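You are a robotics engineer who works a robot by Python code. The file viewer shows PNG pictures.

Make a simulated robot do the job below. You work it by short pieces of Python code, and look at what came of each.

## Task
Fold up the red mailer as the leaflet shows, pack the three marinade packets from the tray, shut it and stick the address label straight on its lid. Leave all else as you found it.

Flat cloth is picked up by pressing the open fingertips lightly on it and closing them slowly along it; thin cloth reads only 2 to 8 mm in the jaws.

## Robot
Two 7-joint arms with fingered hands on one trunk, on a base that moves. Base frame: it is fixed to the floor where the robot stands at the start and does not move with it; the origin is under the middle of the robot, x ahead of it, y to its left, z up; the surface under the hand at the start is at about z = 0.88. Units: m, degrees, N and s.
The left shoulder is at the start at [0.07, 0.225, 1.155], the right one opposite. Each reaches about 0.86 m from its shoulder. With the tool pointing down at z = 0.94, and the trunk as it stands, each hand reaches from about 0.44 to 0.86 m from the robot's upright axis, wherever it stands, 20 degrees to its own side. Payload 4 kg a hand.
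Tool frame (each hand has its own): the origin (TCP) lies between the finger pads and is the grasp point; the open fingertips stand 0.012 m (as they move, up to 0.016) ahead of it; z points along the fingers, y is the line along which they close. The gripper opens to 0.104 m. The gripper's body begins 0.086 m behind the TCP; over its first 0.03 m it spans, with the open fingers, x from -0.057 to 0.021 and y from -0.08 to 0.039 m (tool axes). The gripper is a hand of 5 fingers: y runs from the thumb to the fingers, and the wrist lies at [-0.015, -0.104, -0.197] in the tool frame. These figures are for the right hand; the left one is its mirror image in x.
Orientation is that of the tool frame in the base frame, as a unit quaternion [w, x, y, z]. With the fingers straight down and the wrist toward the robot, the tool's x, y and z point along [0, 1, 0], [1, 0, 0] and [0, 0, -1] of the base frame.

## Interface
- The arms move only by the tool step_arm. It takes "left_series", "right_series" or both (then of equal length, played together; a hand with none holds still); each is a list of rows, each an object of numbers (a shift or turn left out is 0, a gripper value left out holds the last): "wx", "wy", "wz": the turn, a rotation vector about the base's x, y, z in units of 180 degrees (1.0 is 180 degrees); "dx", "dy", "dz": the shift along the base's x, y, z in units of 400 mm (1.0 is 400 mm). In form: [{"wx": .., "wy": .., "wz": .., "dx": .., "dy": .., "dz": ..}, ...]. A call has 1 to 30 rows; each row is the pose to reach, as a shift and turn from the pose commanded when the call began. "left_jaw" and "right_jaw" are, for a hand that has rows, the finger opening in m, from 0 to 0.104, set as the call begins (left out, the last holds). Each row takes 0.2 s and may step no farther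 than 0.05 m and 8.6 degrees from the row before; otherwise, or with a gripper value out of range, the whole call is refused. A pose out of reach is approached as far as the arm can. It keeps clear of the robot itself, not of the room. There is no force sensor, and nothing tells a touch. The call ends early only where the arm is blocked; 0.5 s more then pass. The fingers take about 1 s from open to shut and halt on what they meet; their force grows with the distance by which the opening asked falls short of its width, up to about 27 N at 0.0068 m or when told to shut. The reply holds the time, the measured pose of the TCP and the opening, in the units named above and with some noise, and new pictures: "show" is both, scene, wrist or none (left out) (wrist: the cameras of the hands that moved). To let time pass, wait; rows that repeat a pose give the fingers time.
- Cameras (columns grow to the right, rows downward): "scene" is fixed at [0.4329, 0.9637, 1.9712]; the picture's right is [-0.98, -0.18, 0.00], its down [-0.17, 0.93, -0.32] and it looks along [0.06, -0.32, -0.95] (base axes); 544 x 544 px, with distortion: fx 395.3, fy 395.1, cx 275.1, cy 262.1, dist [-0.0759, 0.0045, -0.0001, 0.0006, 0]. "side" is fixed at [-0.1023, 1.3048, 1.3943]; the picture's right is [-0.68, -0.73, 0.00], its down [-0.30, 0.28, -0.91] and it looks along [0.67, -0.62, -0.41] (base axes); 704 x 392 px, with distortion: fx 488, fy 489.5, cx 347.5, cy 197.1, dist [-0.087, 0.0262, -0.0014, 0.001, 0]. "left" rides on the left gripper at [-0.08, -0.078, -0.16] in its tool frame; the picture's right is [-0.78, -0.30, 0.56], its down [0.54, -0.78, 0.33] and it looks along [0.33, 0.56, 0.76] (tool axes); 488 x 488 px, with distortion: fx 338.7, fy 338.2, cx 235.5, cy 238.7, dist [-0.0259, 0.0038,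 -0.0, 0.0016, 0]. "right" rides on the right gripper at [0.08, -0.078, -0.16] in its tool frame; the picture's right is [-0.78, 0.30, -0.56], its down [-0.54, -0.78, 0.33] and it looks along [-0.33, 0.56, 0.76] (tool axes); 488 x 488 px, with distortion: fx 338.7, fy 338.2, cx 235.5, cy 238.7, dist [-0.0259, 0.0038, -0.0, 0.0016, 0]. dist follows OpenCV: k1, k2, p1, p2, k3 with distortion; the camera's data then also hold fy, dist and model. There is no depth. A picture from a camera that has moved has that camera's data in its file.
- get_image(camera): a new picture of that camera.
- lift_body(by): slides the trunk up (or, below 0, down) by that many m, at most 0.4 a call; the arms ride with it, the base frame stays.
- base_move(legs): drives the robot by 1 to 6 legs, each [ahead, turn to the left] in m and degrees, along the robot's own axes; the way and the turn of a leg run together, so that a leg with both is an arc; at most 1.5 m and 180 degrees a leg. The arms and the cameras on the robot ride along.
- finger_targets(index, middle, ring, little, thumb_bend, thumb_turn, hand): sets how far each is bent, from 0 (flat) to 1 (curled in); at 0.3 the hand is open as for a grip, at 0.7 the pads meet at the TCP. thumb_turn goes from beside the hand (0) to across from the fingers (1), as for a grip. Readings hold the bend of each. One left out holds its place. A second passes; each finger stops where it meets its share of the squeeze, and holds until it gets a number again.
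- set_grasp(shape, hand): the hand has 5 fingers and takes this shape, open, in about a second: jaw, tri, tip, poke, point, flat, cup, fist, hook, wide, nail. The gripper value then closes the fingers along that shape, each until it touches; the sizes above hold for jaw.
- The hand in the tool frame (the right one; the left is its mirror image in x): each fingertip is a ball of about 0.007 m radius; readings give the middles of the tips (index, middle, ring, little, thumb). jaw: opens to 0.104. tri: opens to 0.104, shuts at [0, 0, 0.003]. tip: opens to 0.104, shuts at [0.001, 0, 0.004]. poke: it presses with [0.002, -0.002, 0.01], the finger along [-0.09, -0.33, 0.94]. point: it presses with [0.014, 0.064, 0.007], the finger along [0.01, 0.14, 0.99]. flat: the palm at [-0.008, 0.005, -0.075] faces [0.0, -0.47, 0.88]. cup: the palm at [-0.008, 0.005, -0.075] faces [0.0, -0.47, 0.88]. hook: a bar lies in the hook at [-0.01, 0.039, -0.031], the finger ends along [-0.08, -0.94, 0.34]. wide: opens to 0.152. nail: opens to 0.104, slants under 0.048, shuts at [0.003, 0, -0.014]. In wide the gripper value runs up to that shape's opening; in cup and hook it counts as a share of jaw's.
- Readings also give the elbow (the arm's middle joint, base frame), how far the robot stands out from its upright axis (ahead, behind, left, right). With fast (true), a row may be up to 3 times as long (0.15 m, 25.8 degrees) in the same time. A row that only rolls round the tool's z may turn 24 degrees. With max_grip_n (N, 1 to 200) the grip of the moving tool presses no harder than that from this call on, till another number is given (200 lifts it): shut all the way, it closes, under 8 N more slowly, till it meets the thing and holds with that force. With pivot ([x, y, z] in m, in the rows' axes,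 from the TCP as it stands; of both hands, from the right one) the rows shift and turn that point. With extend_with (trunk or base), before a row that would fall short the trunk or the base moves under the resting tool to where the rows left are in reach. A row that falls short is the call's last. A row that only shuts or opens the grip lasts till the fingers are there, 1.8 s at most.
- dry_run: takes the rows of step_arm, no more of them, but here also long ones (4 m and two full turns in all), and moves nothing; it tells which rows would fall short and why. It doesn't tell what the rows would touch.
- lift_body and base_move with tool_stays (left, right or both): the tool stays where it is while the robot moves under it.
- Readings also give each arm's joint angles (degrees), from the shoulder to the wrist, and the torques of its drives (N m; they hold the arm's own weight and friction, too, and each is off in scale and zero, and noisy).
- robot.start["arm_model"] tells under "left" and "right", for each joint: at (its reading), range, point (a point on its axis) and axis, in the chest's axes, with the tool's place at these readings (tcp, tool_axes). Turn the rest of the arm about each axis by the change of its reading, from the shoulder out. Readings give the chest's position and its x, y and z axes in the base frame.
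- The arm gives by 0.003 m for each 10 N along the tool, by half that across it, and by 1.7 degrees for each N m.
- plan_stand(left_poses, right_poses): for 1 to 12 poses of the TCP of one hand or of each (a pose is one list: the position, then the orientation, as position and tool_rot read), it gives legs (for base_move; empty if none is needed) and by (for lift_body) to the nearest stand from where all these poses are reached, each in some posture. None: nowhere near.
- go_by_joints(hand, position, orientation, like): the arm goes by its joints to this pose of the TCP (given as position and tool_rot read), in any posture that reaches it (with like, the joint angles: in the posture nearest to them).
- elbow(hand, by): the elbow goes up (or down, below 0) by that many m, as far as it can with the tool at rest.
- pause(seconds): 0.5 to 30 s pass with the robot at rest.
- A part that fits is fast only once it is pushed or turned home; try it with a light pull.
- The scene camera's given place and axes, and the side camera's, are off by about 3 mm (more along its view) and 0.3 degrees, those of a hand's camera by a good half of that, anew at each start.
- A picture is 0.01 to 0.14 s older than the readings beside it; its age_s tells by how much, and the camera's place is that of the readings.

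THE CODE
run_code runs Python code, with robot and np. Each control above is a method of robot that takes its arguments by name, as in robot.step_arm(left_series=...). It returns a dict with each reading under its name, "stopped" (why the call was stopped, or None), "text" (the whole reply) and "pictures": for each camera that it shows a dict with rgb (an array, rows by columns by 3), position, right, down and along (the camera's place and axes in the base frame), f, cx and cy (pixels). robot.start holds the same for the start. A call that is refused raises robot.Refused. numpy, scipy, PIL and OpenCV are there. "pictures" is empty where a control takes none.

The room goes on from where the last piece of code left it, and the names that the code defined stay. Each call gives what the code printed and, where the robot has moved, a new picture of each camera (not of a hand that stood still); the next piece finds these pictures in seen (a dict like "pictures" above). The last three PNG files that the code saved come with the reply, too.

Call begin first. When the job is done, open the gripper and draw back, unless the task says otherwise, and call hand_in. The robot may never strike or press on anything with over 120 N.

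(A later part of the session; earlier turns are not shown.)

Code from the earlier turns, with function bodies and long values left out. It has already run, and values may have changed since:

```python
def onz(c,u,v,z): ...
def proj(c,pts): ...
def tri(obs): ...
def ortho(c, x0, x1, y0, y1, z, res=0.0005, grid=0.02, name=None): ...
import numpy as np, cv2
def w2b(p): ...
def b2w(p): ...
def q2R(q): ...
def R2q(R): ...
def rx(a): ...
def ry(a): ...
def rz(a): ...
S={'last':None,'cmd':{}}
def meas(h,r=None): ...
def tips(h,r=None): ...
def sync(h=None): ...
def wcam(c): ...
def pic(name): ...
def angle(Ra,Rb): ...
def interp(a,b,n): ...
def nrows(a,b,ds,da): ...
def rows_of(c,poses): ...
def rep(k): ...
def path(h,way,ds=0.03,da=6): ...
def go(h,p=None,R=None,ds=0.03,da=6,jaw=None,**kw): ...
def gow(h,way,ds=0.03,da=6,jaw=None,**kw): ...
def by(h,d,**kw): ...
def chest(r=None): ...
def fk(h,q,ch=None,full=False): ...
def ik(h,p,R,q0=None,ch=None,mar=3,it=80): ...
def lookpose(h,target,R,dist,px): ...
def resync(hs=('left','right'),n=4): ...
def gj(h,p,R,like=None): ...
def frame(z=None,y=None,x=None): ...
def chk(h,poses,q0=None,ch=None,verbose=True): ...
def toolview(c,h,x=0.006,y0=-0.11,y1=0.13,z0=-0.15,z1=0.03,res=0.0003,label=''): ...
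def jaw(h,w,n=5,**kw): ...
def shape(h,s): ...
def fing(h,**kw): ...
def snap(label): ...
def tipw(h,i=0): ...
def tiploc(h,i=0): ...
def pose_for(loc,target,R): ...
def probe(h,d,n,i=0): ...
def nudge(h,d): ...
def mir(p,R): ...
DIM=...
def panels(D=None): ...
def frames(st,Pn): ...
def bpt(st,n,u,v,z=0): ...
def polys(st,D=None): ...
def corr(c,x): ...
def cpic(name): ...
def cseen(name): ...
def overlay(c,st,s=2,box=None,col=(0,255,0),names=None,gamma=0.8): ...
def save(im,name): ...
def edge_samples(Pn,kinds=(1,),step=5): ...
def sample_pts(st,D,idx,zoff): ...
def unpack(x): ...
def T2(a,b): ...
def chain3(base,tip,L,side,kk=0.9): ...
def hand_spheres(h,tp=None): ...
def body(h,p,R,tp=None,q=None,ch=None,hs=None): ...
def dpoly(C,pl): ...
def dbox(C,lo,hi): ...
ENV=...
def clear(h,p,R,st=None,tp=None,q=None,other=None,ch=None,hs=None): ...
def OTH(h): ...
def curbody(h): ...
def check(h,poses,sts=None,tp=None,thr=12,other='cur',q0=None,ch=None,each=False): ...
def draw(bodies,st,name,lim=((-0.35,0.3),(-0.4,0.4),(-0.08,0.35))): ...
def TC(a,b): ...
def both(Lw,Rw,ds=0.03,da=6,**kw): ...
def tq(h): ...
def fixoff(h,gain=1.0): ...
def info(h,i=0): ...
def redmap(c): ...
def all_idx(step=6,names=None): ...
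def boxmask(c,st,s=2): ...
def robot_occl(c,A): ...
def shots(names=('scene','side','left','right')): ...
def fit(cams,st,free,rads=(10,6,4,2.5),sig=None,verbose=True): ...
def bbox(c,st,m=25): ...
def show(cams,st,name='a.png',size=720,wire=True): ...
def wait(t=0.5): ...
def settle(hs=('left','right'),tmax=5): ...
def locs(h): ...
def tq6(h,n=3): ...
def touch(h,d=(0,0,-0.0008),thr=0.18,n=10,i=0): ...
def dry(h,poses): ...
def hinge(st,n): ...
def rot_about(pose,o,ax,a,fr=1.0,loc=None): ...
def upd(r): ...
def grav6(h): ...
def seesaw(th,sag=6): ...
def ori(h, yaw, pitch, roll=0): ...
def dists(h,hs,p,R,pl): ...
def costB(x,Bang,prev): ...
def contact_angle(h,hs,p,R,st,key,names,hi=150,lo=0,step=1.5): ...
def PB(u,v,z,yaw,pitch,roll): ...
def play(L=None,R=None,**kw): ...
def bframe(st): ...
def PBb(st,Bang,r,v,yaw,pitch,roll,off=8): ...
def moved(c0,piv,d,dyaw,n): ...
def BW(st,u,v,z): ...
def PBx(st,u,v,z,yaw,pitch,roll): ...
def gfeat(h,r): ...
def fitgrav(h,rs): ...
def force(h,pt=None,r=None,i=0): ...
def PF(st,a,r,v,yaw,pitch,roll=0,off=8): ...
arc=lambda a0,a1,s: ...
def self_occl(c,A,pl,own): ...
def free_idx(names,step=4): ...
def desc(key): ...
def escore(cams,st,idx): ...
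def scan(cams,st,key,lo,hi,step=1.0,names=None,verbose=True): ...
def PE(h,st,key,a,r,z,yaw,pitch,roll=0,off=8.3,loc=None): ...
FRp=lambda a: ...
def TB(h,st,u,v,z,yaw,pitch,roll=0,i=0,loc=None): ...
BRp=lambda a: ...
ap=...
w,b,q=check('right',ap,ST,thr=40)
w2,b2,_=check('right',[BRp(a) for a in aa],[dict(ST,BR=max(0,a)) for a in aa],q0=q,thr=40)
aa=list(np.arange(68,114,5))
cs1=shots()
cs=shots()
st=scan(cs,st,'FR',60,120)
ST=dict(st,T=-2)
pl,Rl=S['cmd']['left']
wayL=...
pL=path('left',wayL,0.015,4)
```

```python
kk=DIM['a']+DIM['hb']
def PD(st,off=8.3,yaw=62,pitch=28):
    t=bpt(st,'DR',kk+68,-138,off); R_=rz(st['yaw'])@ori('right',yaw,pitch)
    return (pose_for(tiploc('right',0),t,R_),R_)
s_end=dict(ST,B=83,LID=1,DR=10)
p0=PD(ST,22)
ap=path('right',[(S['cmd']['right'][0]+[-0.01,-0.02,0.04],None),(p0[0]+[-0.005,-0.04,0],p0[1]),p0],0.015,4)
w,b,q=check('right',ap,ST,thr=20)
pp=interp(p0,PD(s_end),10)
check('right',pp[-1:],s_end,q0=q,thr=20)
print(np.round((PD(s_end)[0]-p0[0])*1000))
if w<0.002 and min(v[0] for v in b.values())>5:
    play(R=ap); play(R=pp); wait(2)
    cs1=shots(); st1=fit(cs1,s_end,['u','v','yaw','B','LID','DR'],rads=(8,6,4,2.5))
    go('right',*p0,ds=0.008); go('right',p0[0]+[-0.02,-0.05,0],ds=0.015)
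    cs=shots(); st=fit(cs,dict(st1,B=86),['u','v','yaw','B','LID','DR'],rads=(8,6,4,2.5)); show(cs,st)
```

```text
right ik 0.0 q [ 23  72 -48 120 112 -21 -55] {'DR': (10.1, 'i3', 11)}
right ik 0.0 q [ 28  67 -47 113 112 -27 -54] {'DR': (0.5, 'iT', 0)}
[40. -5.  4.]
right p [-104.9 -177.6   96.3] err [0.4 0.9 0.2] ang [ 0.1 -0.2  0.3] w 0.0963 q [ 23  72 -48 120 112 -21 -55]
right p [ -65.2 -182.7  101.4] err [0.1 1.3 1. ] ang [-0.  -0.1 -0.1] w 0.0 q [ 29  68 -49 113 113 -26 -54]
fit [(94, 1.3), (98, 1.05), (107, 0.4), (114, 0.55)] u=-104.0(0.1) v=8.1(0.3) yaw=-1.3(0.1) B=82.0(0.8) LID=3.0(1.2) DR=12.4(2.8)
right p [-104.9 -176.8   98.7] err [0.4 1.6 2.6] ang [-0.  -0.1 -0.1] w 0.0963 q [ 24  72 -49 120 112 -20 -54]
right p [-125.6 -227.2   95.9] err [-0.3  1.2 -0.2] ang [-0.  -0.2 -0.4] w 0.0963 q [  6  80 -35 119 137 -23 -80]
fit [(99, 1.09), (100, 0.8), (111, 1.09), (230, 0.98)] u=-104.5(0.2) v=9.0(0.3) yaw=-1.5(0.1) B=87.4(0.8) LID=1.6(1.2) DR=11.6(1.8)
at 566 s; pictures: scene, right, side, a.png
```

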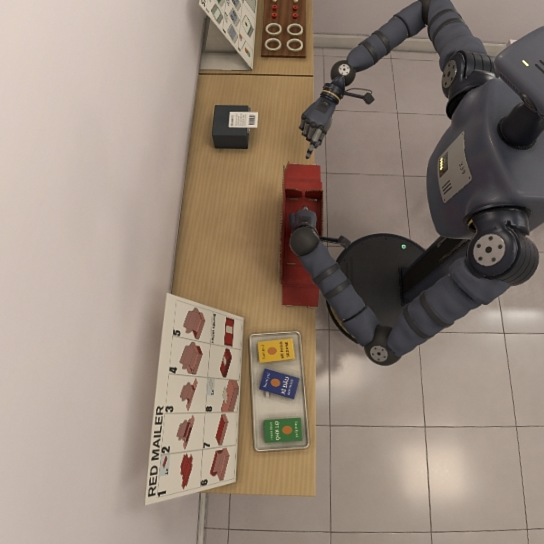

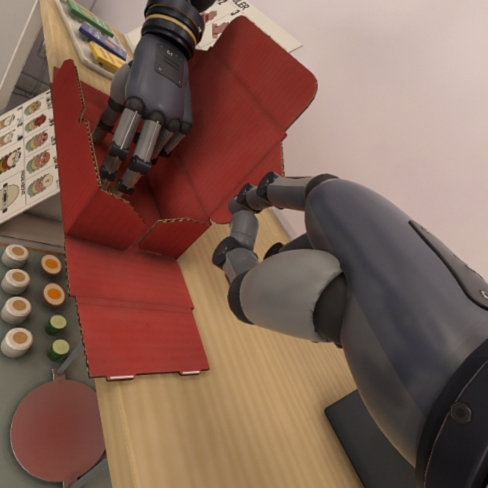

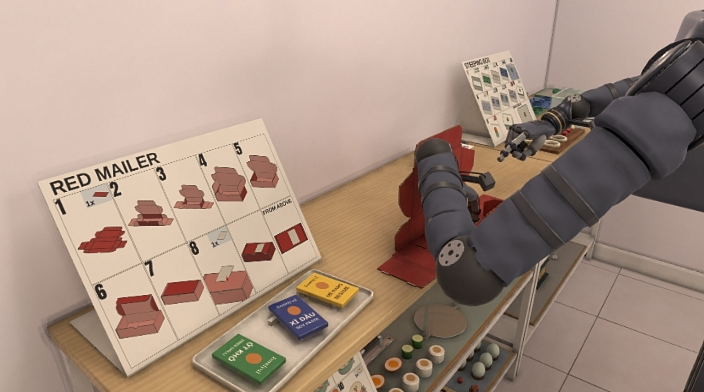

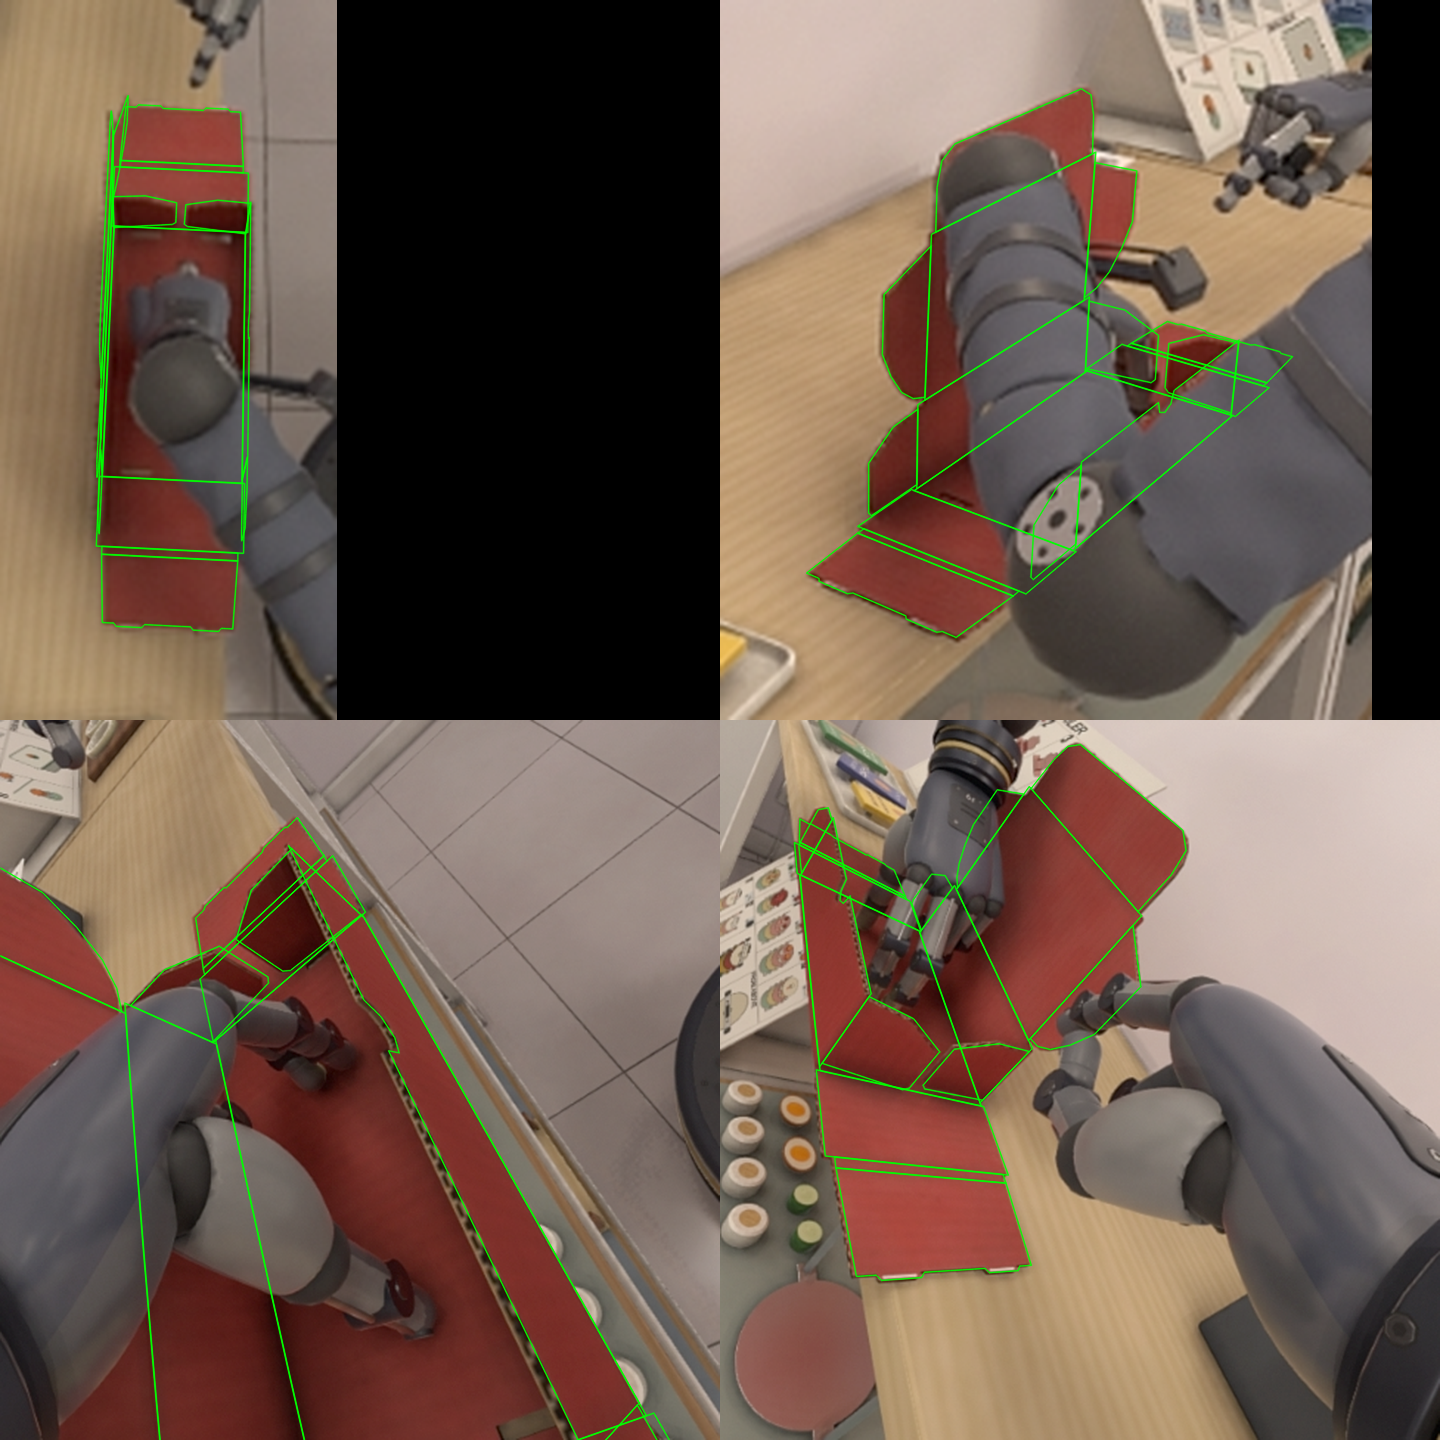

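```python
ST=dict(st)
pL=path('left',wayL,0.015,4)
check('left',pL,ST)
play(L=pL)
shape('left','point'); shape('right','tri'); jaw('right',0.09); settle()
print(locs('left'),locs('right'))
cs=shots(); ST=fit(cs,ST,['u','v','yaw','B','LID','DR','DL','T'],rads=(6,4,2.5)); show(cs,ST)
RHR=rz(ST['yaw'])@ori('right',90,0); pHR=BW(ST,-12,-15,12)
pR=path('right',[(np.array([-0.15,-0.15,0.11]),ori('right',75,12)),(pHR+[-0.005,0,0.095],RHR),(pHR+[0,0,0.012],RHR)],0.015,4)
check('right',pR,ST); dry('right',pR)
```

```text
left ik 0.0017 q [ -1  98 -39 141  39  -8  26] {'table': (7.0, 'tT', 0), 'base': (3.9, 'tT', 0), 'F': (11.4, 'iT', 4)}
left p [-215.2  212.2  102. ] err [-0.2  2.2  2. ] ang [-0.   0.1 -0.3] w 0.0888 q [ -1  99 -39 142  35  -8  29]
[[-13.6, 61.7, -0.2], [10.1, -7.0, -56.9], [24.7, -9.8, -63.2], [36.8, -11.3, -67.0], [-17.8, 30.7, -27.5]] [[8.3, 51.8, 3.9], [-8.0, 52.1, 4.4], [-24.9, -7.4, -55.2], [-37.1, -8.6, -62.1], [0.0, -53.5, 2.9]]
fit [(137, 0.82), (171, 0.62), (196, 1.1), (274, 0.63)] u=-105.3(0.2) v=9.2(0.3) yaw=-1.3(0.1) B=85.6(0.9) LID=3.4(1.3) DR=13.0(2.7) DL=0.4(1.3) T=1.0(1.8)
right ik 0.0 q [ 47  31 -68 105  71 -62 -27] {'base': (9.5, 'mT', 21)}
dry: every row is in reach
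right fingertips at the last pose, as now bent (base frame): [[0.402, 0.512, 0.901], [0.418, 0.514, 0.901], [0.442, 0.458, 0.96], [0.454, 0.457, 0.967], [0.423, 0.409, 0.902]]
at 576 s; pictures: scene, right, left, side, a.png
```

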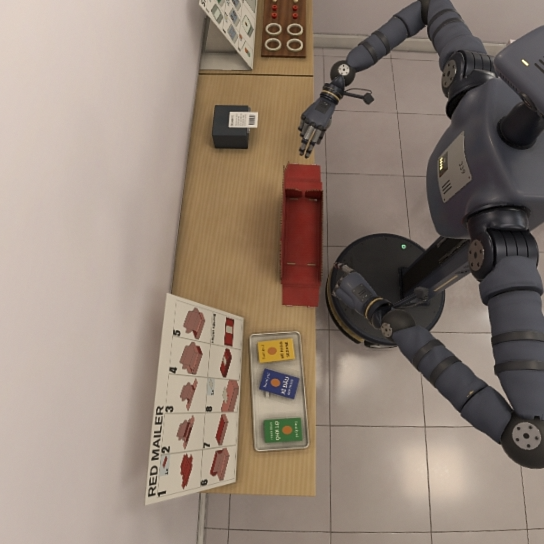

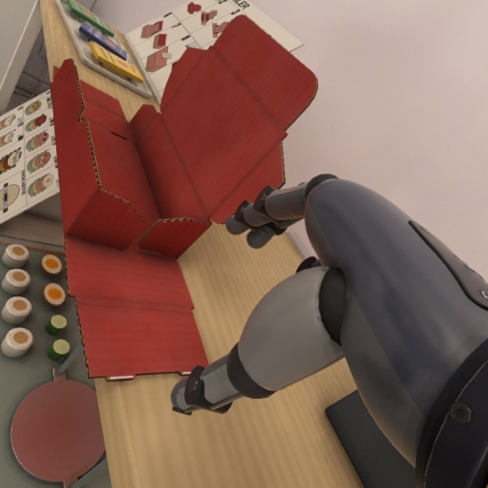

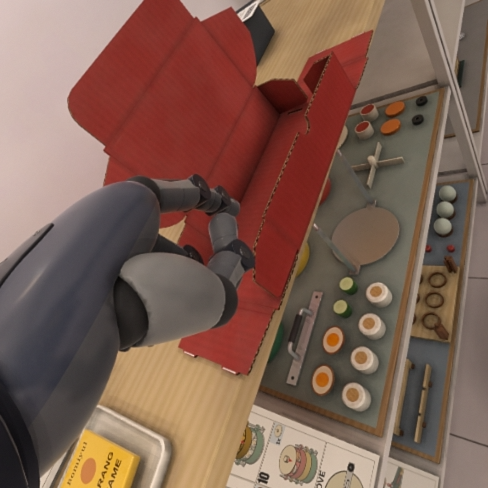

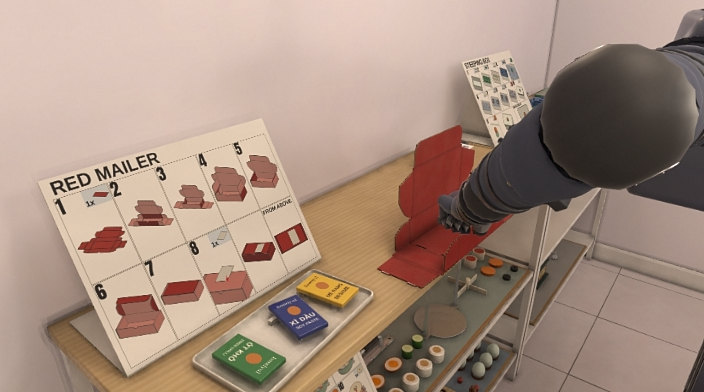

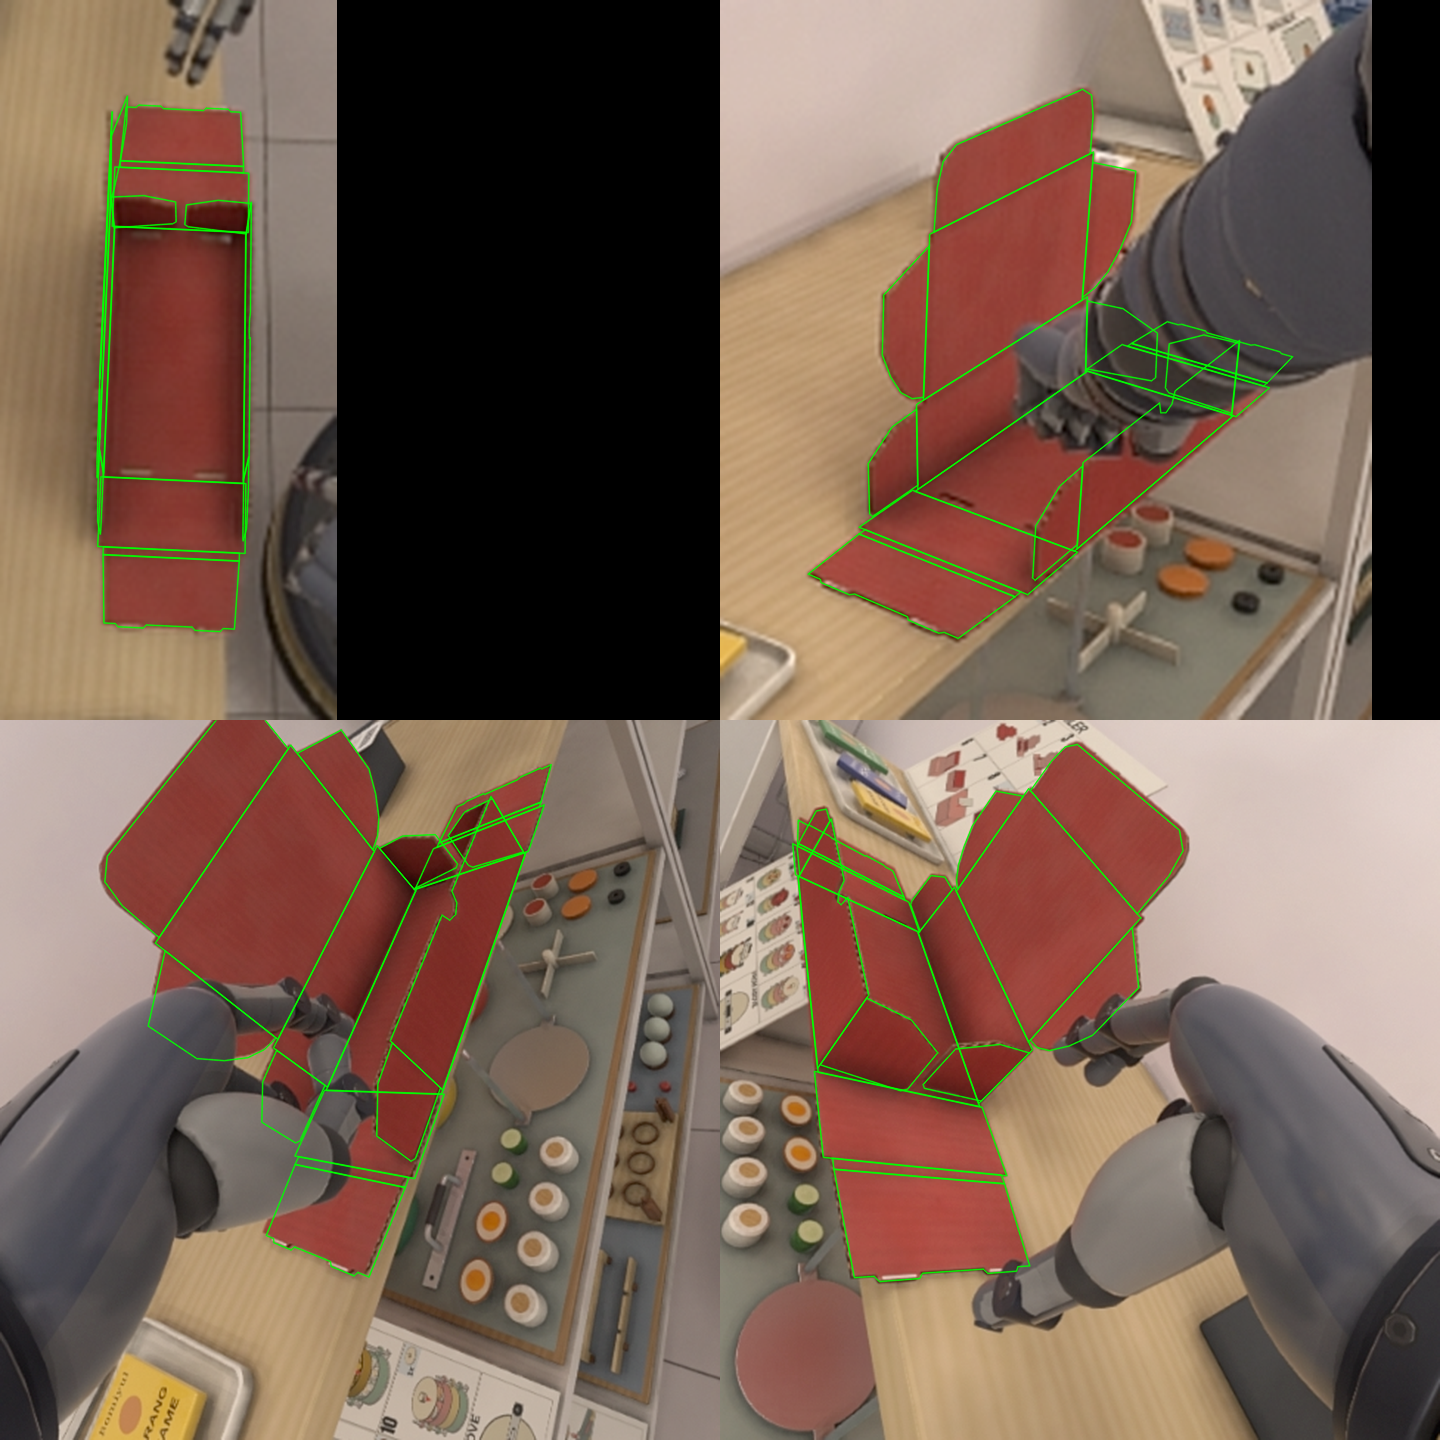

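```python
play(R=pR); fixoff('right')
tg=dict(ST,u=-114,yaw=1.5)
Rr=rz(tg['yaw'])@ori('right',90,0)
for du in (-30,-35,-38,-40):
    p=BW(tg,du,10,17); C,r,nm=body('right',p,Rr); d=dpoly(C,polys(tg)['F'])-r-0.0008
    print(du,[(n,round(min(d[k] for k in range(len(nm)) if nm[k]==n)*1000,1)) for n in ('iT','i3','i2','i1','tT','t3','t2','t1')])
```

```text
right p [-117.    -4.3   24.2] err [0.6 1.3 0.2] ang [0.  0.  0.1] w 0.0909 q [ 47  31 -68 105  71 -62 -27]
-30 [('iT', np.float64(10.0)), ('i3', np.float64(8.7)), ('i2', np.float64(7.7)), ('i1', np.float64(7.5)), ('tT', np.float64(18.2)), ('t3', np.float64(13.9)), ('t2', np.float64(8.5)), ('t1', np.float64(12.5))]
-35 [('iT', np.float64(5.0)), ('i3', np.float64(3.7)), ('i2', np.float64(2.7)), ('i1', np.float64(2.6)), ('tT', np.float64(13.2)), ('t3', np.float64(8.9)), ('t2', np.float64(3.6)), ('t1', np.float64(9.4))]
-38 [('iT', np.float64(2.0)), ('i3', np.float64(0.7)), ('i2', np.float64(-0.3)), ('i1', np.float64(-0.4)), ('tT', np.float64(10.2)), ('t3', np.float64(5.9)), ('t2', np.float64(0.6)), ('t1', np.float64(7.9))]
-40 [('iT', np.float64(-0.0)), ('i3', np.float64(-1.3)), ('i2', np.float64(-2.3)), ('i1', np.float64(-2.3)), ('tT', np.float64(8.2)), ('t3', np.float64(3.9)), ('t2', np.float64(-1.4)), ('t1', np.float64(7.1))]
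at 581 s; pictures: scene, right, side
```

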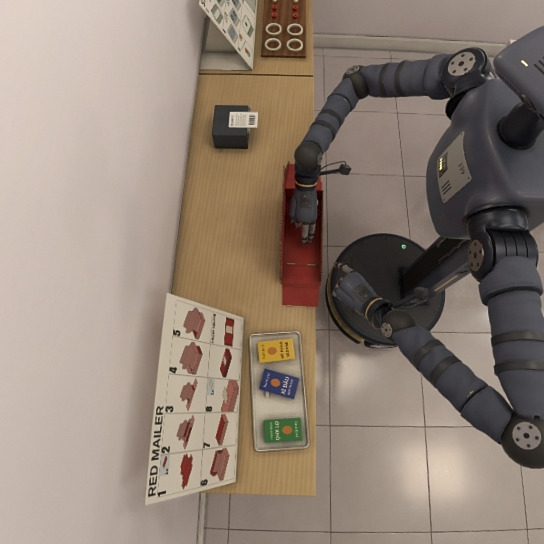

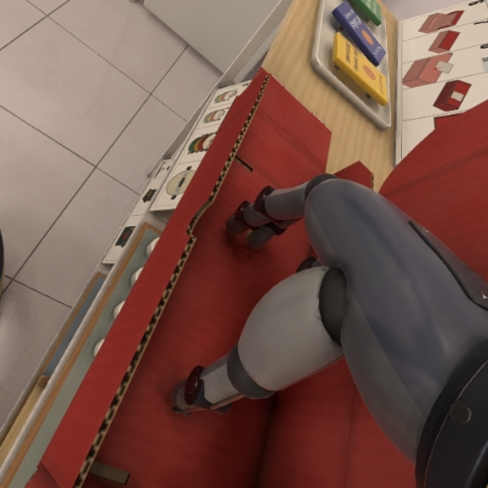

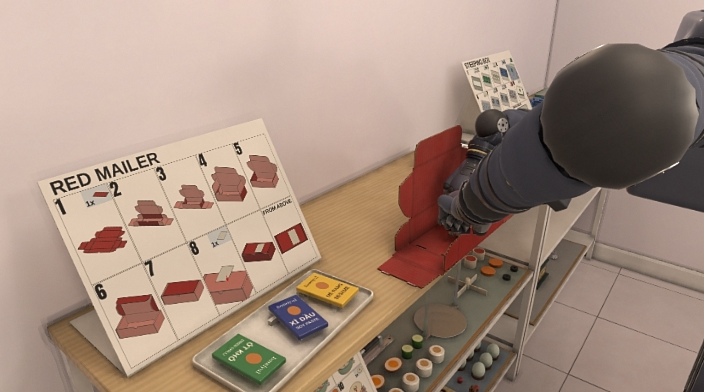

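```python
Rr=ry(9)@ori('right',87,0)
lm=(tiploc('right',0)+tiploc('right',4))/2
pt=pose_for(lm,BW(tg,-56.4+0.8+7.3,0,16),Rr)
C,r,nm=body('right',pt,Rr); d=dpoly(C,polys(tg)['F'])-r-0.0008
print([(n,round(float(min(d[k] for k in range(len(nm)) if nm[k]==n))*1000,1)) for n in ('iT','i3','i2','i1','tT','t3','t2','t1')])
pp=path('right',[(pt+[0.018,0,0],Rr)],0.008,3); check('right',pp,ST)
play(R=pp); go('right',pt,Rr,ds=0.003)
go('right',pt+[0.02,0,0.003],Rr,ds=0.008)
cs=shots(); st=fit(cs,tg,['u','v','yaw','B','LID'],rads=(10,6,4,2.5)); st=scan(cs,st,'F',80,100,names=['F']); show(cs,st)
```

```text
[('iT', -0.2), ('i3', 0.5), ('i2', 2.1), ('i1', 5.4), ('tT', -0.1), ('t3', -1.0), ('t2', -1.6), ('t1', 10.5)]
right ik 0.0001 q [ 47  28 -68 102  76 -65 -24] {'table': (5.7, 'mT', 3), 'base': (2.6, 'mT', 3), 'F': (6.5, 'iT', 3), 'T': (9.3, 'wr', 3)}
right p [-140.1   10.1   20.4] err [-0.5  1.5  1.7] ang [-0.2  0.  -0. ] w 0.0909 q [ 47  28 -68 102  75 -65 -23]
right p [-157.2    7.7   17.9] err [ 0.4 -0.9 -0.8] ang [-0.1 -0.1 -0. ] w 0.0909 q [ 46  29 -69 106  73 -65 -21]
right p [-137.3    9.    22.9] err [0.3 0.4 1.2] ang [-0.1 -0.1 -0. ] w 0.0909 q [ 47  28 -68 102  76 -66 -23]
fit [(76, 0.57), (155, 0.51), (150, 2.79), (96, 0.77)] u=-118.0(0.2) v=9.9(0.4) yaw=0.5(0.1) B=85.5(0.6) LID=3.5(0.9)
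scan F 96.0 peak 12.5 med 2.1 [(95.0, 4.0), (93.0, 0.5), (97.0, 9.6), (82.0, 3.8)]
at 585 s; pictures: scene, right, side, a.png
```

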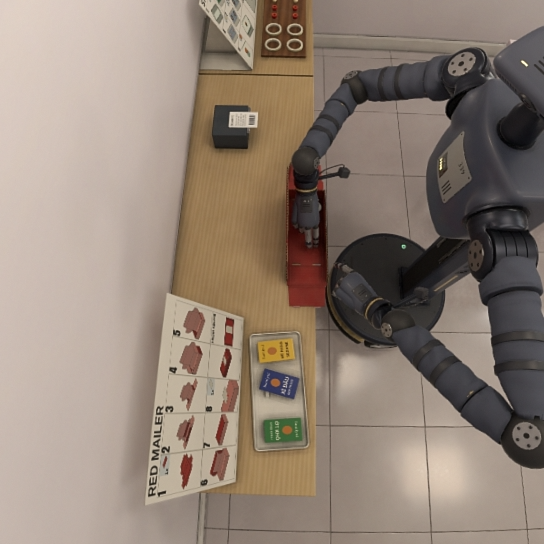

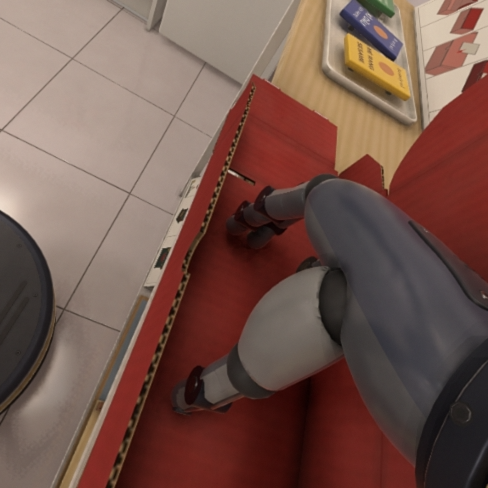

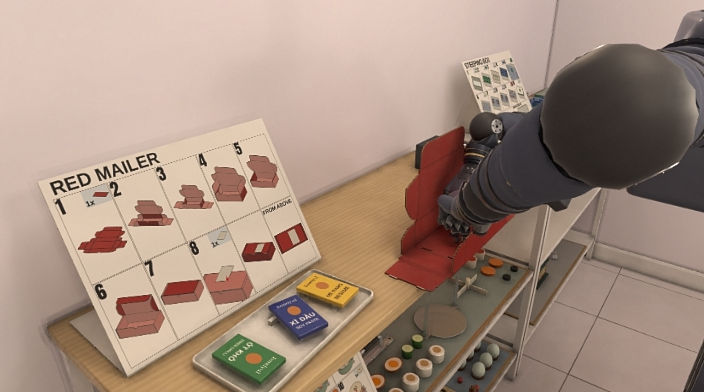

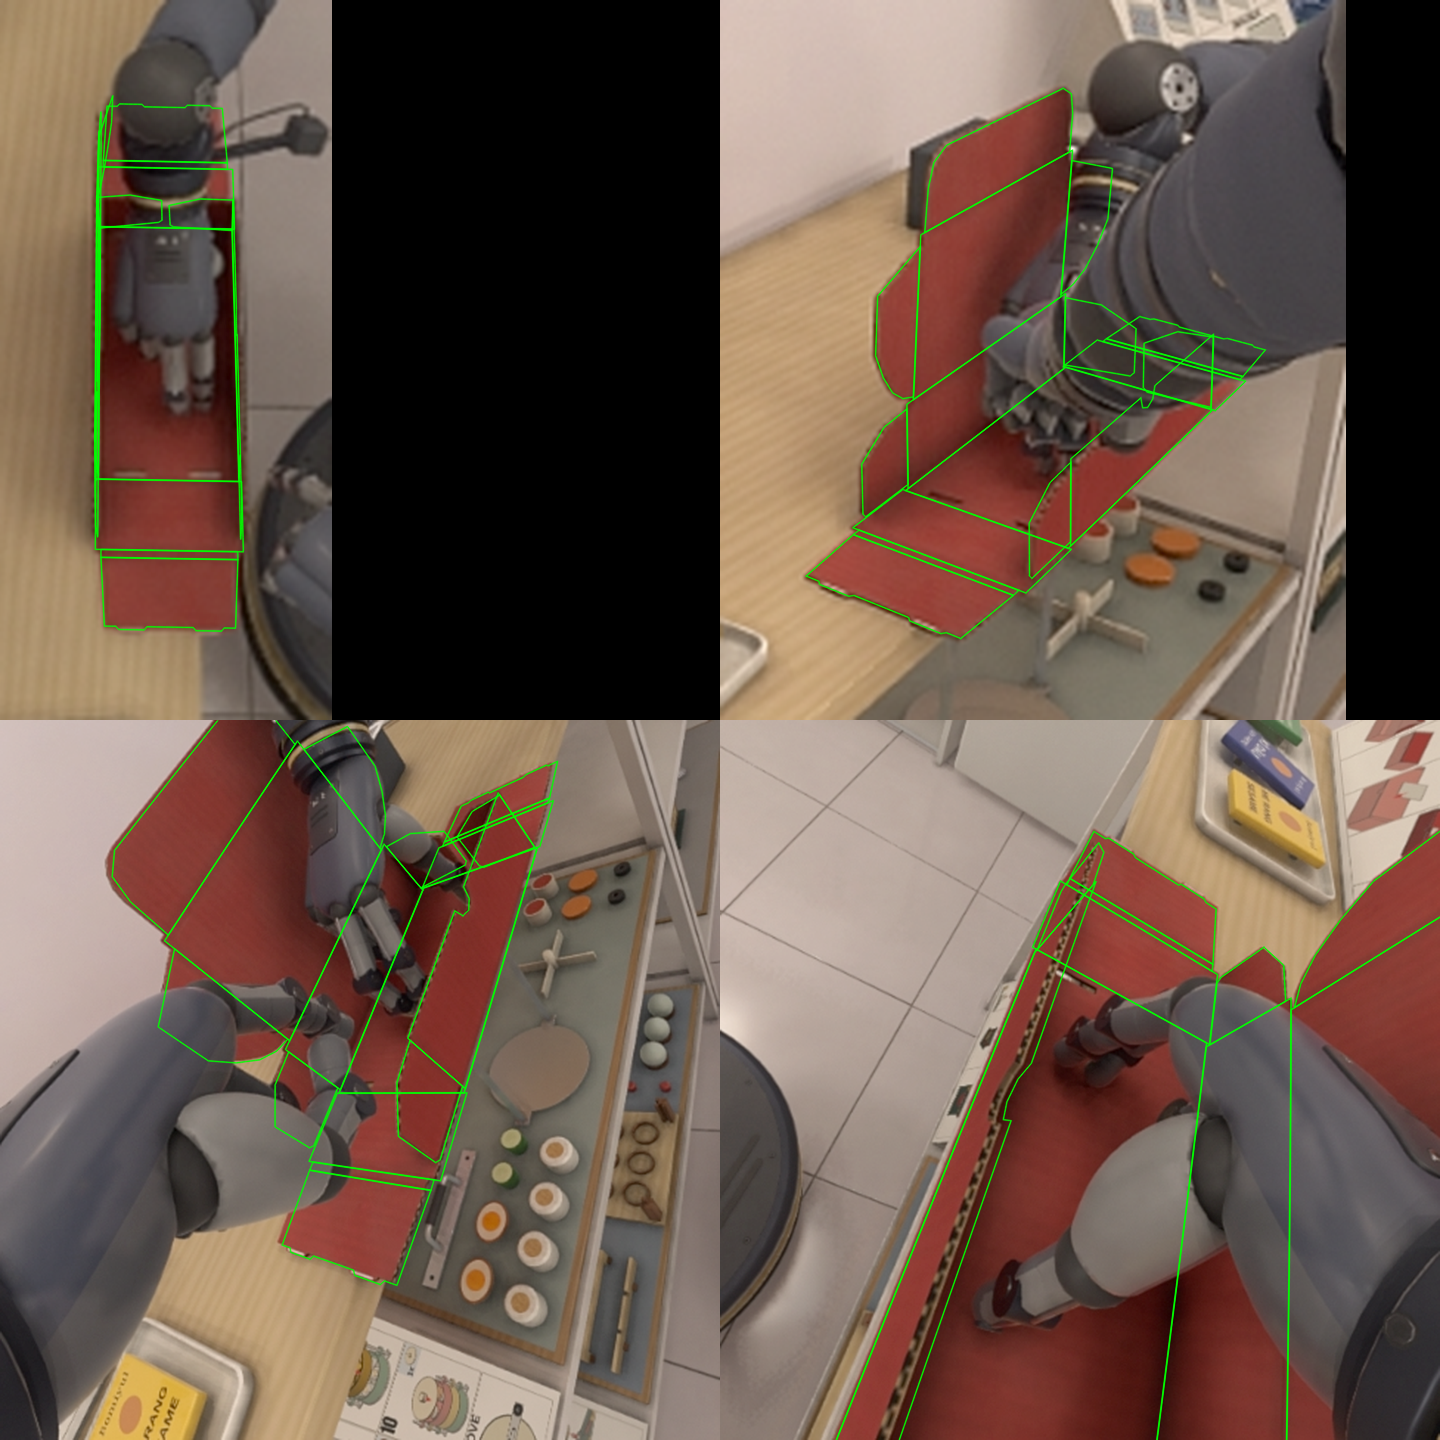

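```python
ST=dict(st,F=92,u=-117)
RHR=rz(ST['yaw'])@ori('right',90,0); pHR=BW(ST,-8,-15,12)
go('right',pHR+[0,0,0.005],RHR,ds=0.008,da=3); fixoff('right')
print(np.round(tips('right')*1000,1))
def fz(h='right'):
    return np.round(force(h,i=0),1)
for k in range(6):
    by('right',(0,0,-0.002),quiet=True); print(round(S['cmd']['right'][0][2]*1000,1),np.round(tips('right')[[0,1,4],2]*1000,1),fz())
```

```text
right p [-124.7   -4.9   18.5] err [0.2 0.3 1.5] ang [-0.  0.  0.] w 0.0909 q [ 47  31 -69 105  71 -62 -28]
[[-133.4   46.9   14.6]
 [-117.1   47.3   14.1]
 [ -99.7  -12.    73.7]
 [ -87.5  -13.1   80.6]
 [-124.2  -58.4   15.6]]
16.5 [12.4 11.9 13.8] [[ 0.4 -0.  -0.1]
 [-0.1  0.   0. ]]
14.5 [10.9 12.  11.9] [[-0.2 -0.9 -0.7]
 [-0.1 -0.3 -0. ]]
12.5 [11.  10.6 11.2] [[ 0.7 -2.1 -1.7]
 [-0.5 -0.5 -0.1]]
10.5 [11.  10.6 11. ] [[ 0.9 -2.6 -2.2]
 [-0.6 -0.7 -0.1]]
8.5 [12.  11.7 11.4] [[ 0.1 -3.9 -3.2]
 [-0.6 -1.1  0. ]]
6.5 [10.9 10.6  9.1] [[ 1.1 -4.4 -3.7]
 [-0.9 -1.1 -0.1]]
at 589 s; pictures: scene, right, side
```

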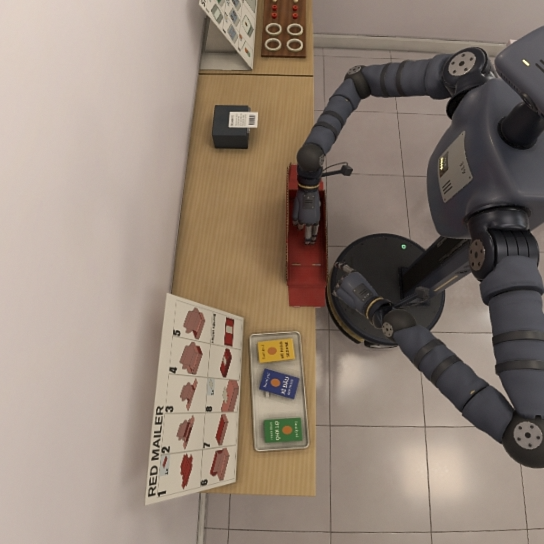

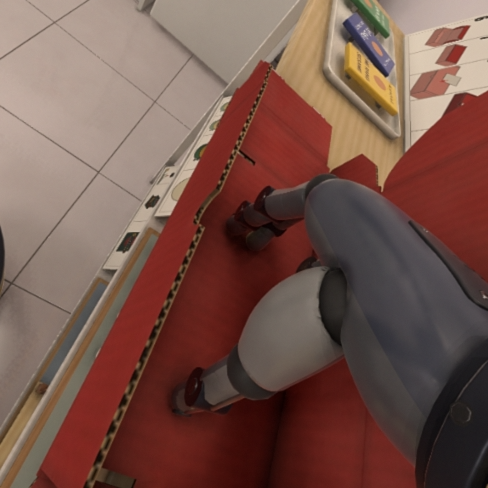

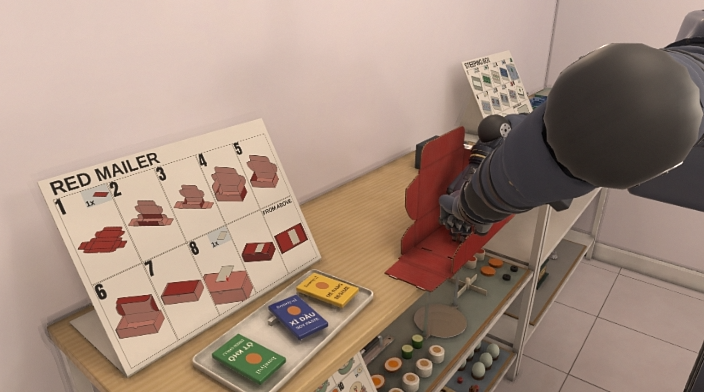

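```python
by('right',(0,0,-0.0035)); print(np.round(tips('right')*1000,1),fz(),locs('right'))
cs=shots(); ST=fit(cs,ST,['u','v','yaw','B','LID'],rads=(6,4,2.5)); 
for n in cs: fit([cs[n]],ST,['u','v','yaw'],rads=(6,4,2.5))
scan(cs,ST,'F',80,100,names=['F'])
FLp=lambda a:PE('left',ST,'FL',a,38,24,-(55+a*0.14),15)
BLp=lambda a:PE('left',ST,'BL',a,38,24,-(90-a*0.16),12)
ap=path('left',[(FLp(-14)[0]+[-0.006,0,0.05],FLp(-14)[1]),FLp(-14)],0.012,4)
w,b,q=check('left',ap,ST); dry('left',ap)
aa=list(range(-14,121,5))
check('left',[FLp(a) for a in aa],[dict(ST,FL=max(0,a)) for a in aa],q0=q)
show(cs,ST)
```

```text
right p [-126.1   -3.5   13.6] err [-1.4  1.4 10.6] ang [ 1.2 -0.7  0.2] w 0.0886 q [ 46  31 -69 104  71 -60 -30]
[[-134.9   48.3   10.7]
 [-117.6   47.8   10.4]
 [-101.7  -11.8   68.9]
 [ -89.6  -13.    75.9]
 [-126.3  -58.    10.6]] [[ 1.8 -6.1 -5.1]
 [-1.3 -1.6 -0.1]] [[8.3, 51.8, 3.9], [-9.0, 51.1, 4.4], [-24.9, -7.4, -55.2], [-37.1, -8.6, -62.1], [0.8, -54.6, 1.8]]
fit [(75, 0.68), (160, 0.61), (139, 2.7), (119, 0.51)] u=-117.7(0.1) v=9.6(0.5) yaw=0.5(0.1) B=85.1(0.7) LID=4.1(1.0)
fit [(84, 0.54)] u=-117.5(0.5) v=9.9(1.0) yaw=0.9(0.2)
fit [(163, 0.4)] u=-118.3(0.3) v=11.3(0.7) yaw=0.5(0.2)
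fit [(140, 0.46)] u=-113.5(0.4) v=7.6(0.5) yaw=1.1(0.2)
fit [(120, 0.46)] u=-117.7(0.1) v=10.4(0.9) yaw=0.4(0.1)
scan F 96.0 peak 12.1 med 0.9 [(94.0, 3.9), (92.0, 0.4), (97.0, 9.2), (92.0, 4.3)]
left ik 0.0002 q [  0  84 -49 130  34  -8  16] {'FL': (7.7, 'i3', 8)}
dry: every row is in reach
left fingertips at the last pose, as now bent (base frame): [[0.321, 0.609, 0.908], [0.279, 0.683, 0.946], [0.287, 0.697, 0.951], [0.294, 0.706, 0.954], [0.292, 0.632, 0.926]]
left ik 0.0002 q [ 35  69 -68 114 103 -28 -55] {'FL': (-1.2, 'i3', 3)}
at 590 s; pictures: scene, side, a.png
```

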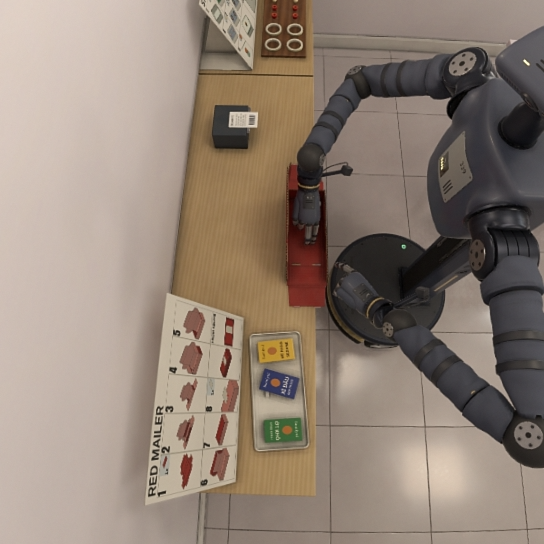

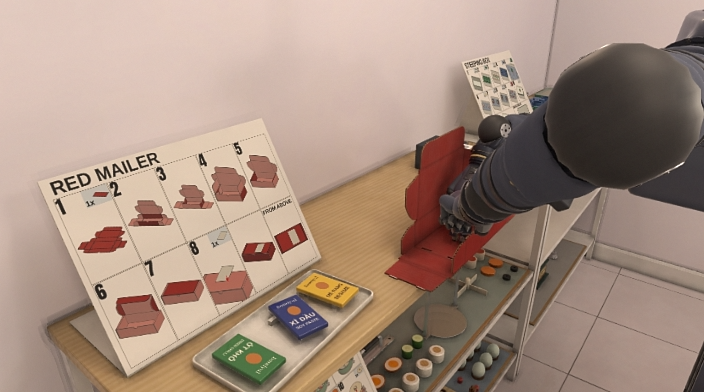

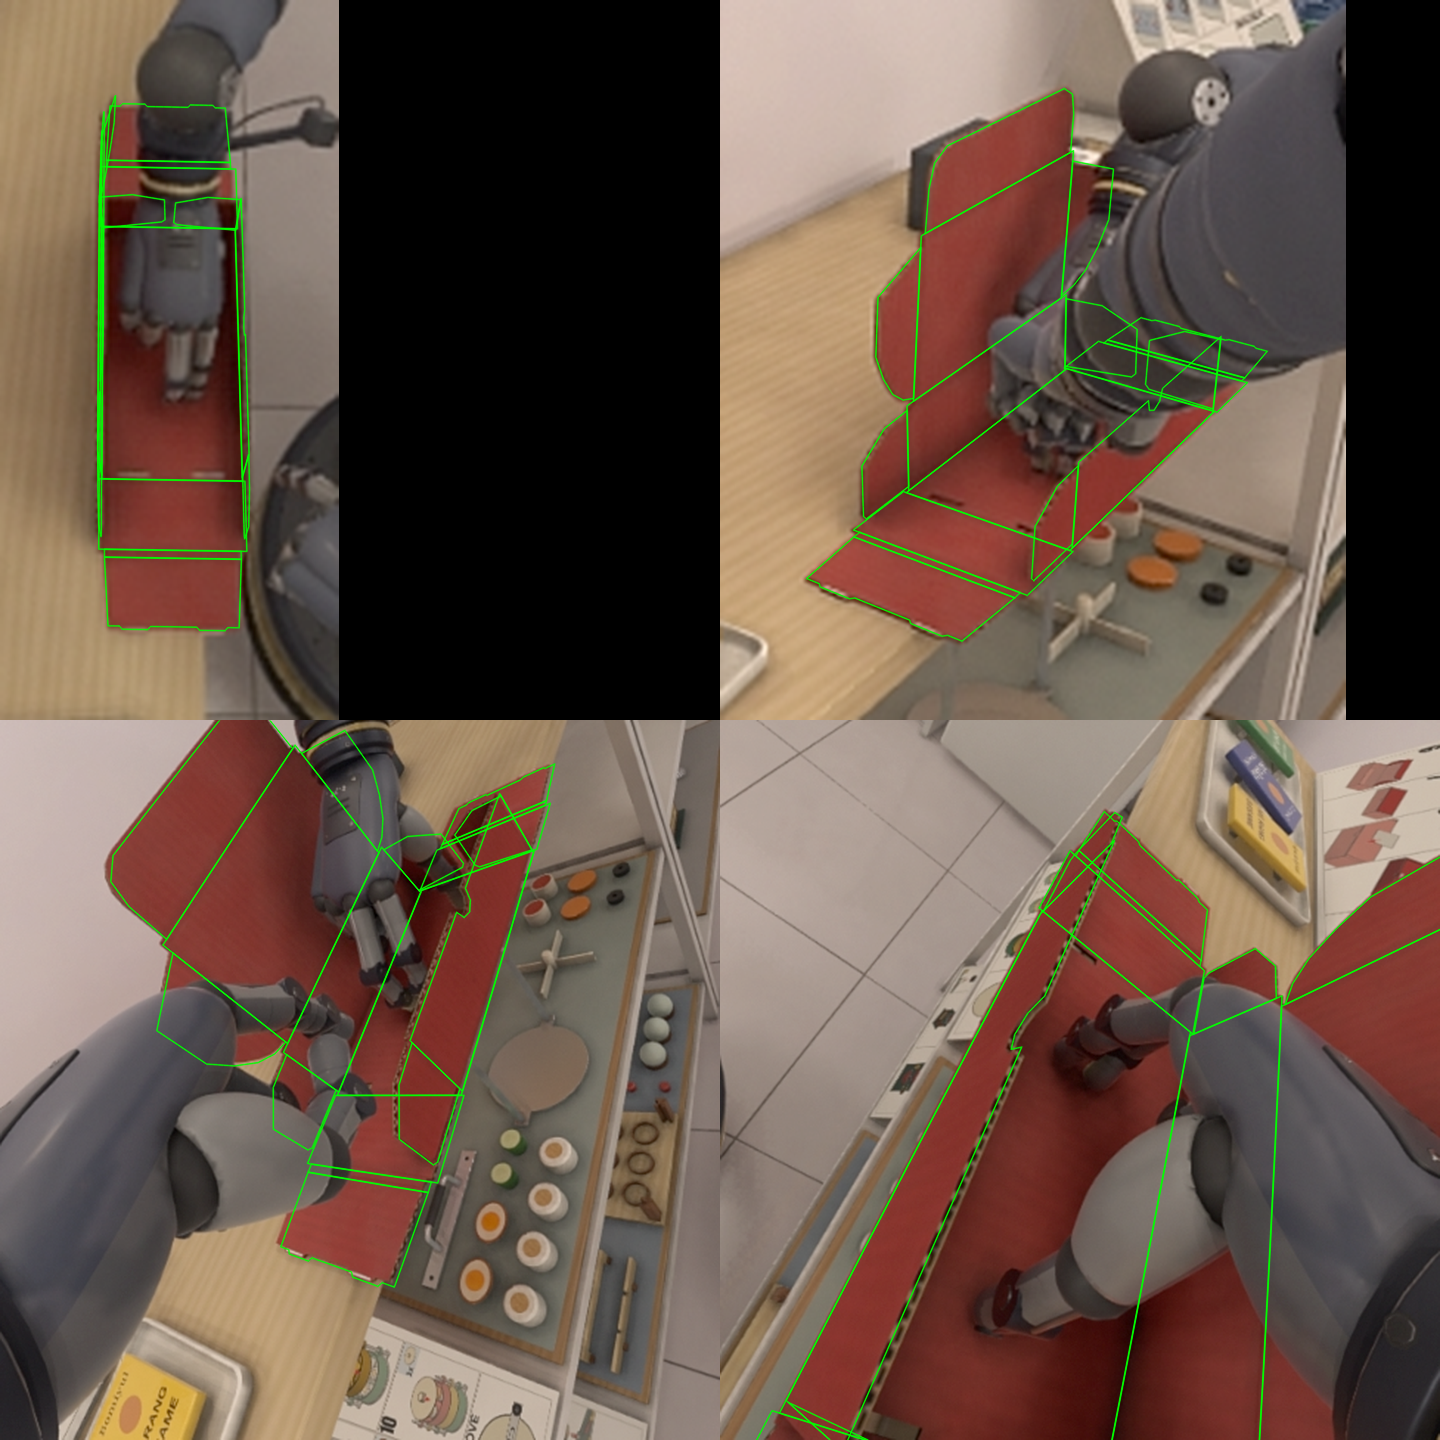

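```python
by('right',(0,0,0.002))
play(L=ap); fixoff('left')
play(L=[FLp(a) for a in np.arange(-10,61,5)])
cs=shots(); st=scan(cs,dict(ST,FL=60),'FL',20,100); st=fit(cs,st,['u','v','yaw','B','LID'],rads=(6,4,2.5)); st=scan(cs,st,'F',80,105,names=['F']); show(cs,st)
```

```text
right p [-125.7   -4.1   13.8] err [-1.   0.8  8.8] ang [ 1.1 -0.5 -0.1] w 0.0897 q [ 46  31 -69 104  71 -60 -30]
left p [-215.3  211.7   13.7] err [2.  1.6 3. ] ang [ 0.3 -0.2  0.3] w 0.0 q [  3  84 -52 131  29  -8  21]
left p [-160.8  206.4    7.7] err [ 0.1  0.9 -1.4] ang [-0.  -0.3  0.2] w 0.0959 q [ 35  77 -75 118 104 -16 -53]
scan FL 64.0 peak 2.5 med 0.8 [(59.0, 1.1), (20.0, 0.0), (69.0, 1.2), (63.0, 1.4)]
fit [(88, 1.1), (85, 0.36), (105, 1.21), (110, 0.68)] u=-117.2(0.1) v=8.4(0.4) yaw=0.5(0.1) B=85.5(0.8) LID=3.8(1.1)
scan F 93.0 peak 11.0 med 0.6 [(95.0, 4.0), (80.0, 0.0), (94.0, 5.0), (92.0, 4.4)]
at 598 s; pictures: scene, left, side, a.png
```

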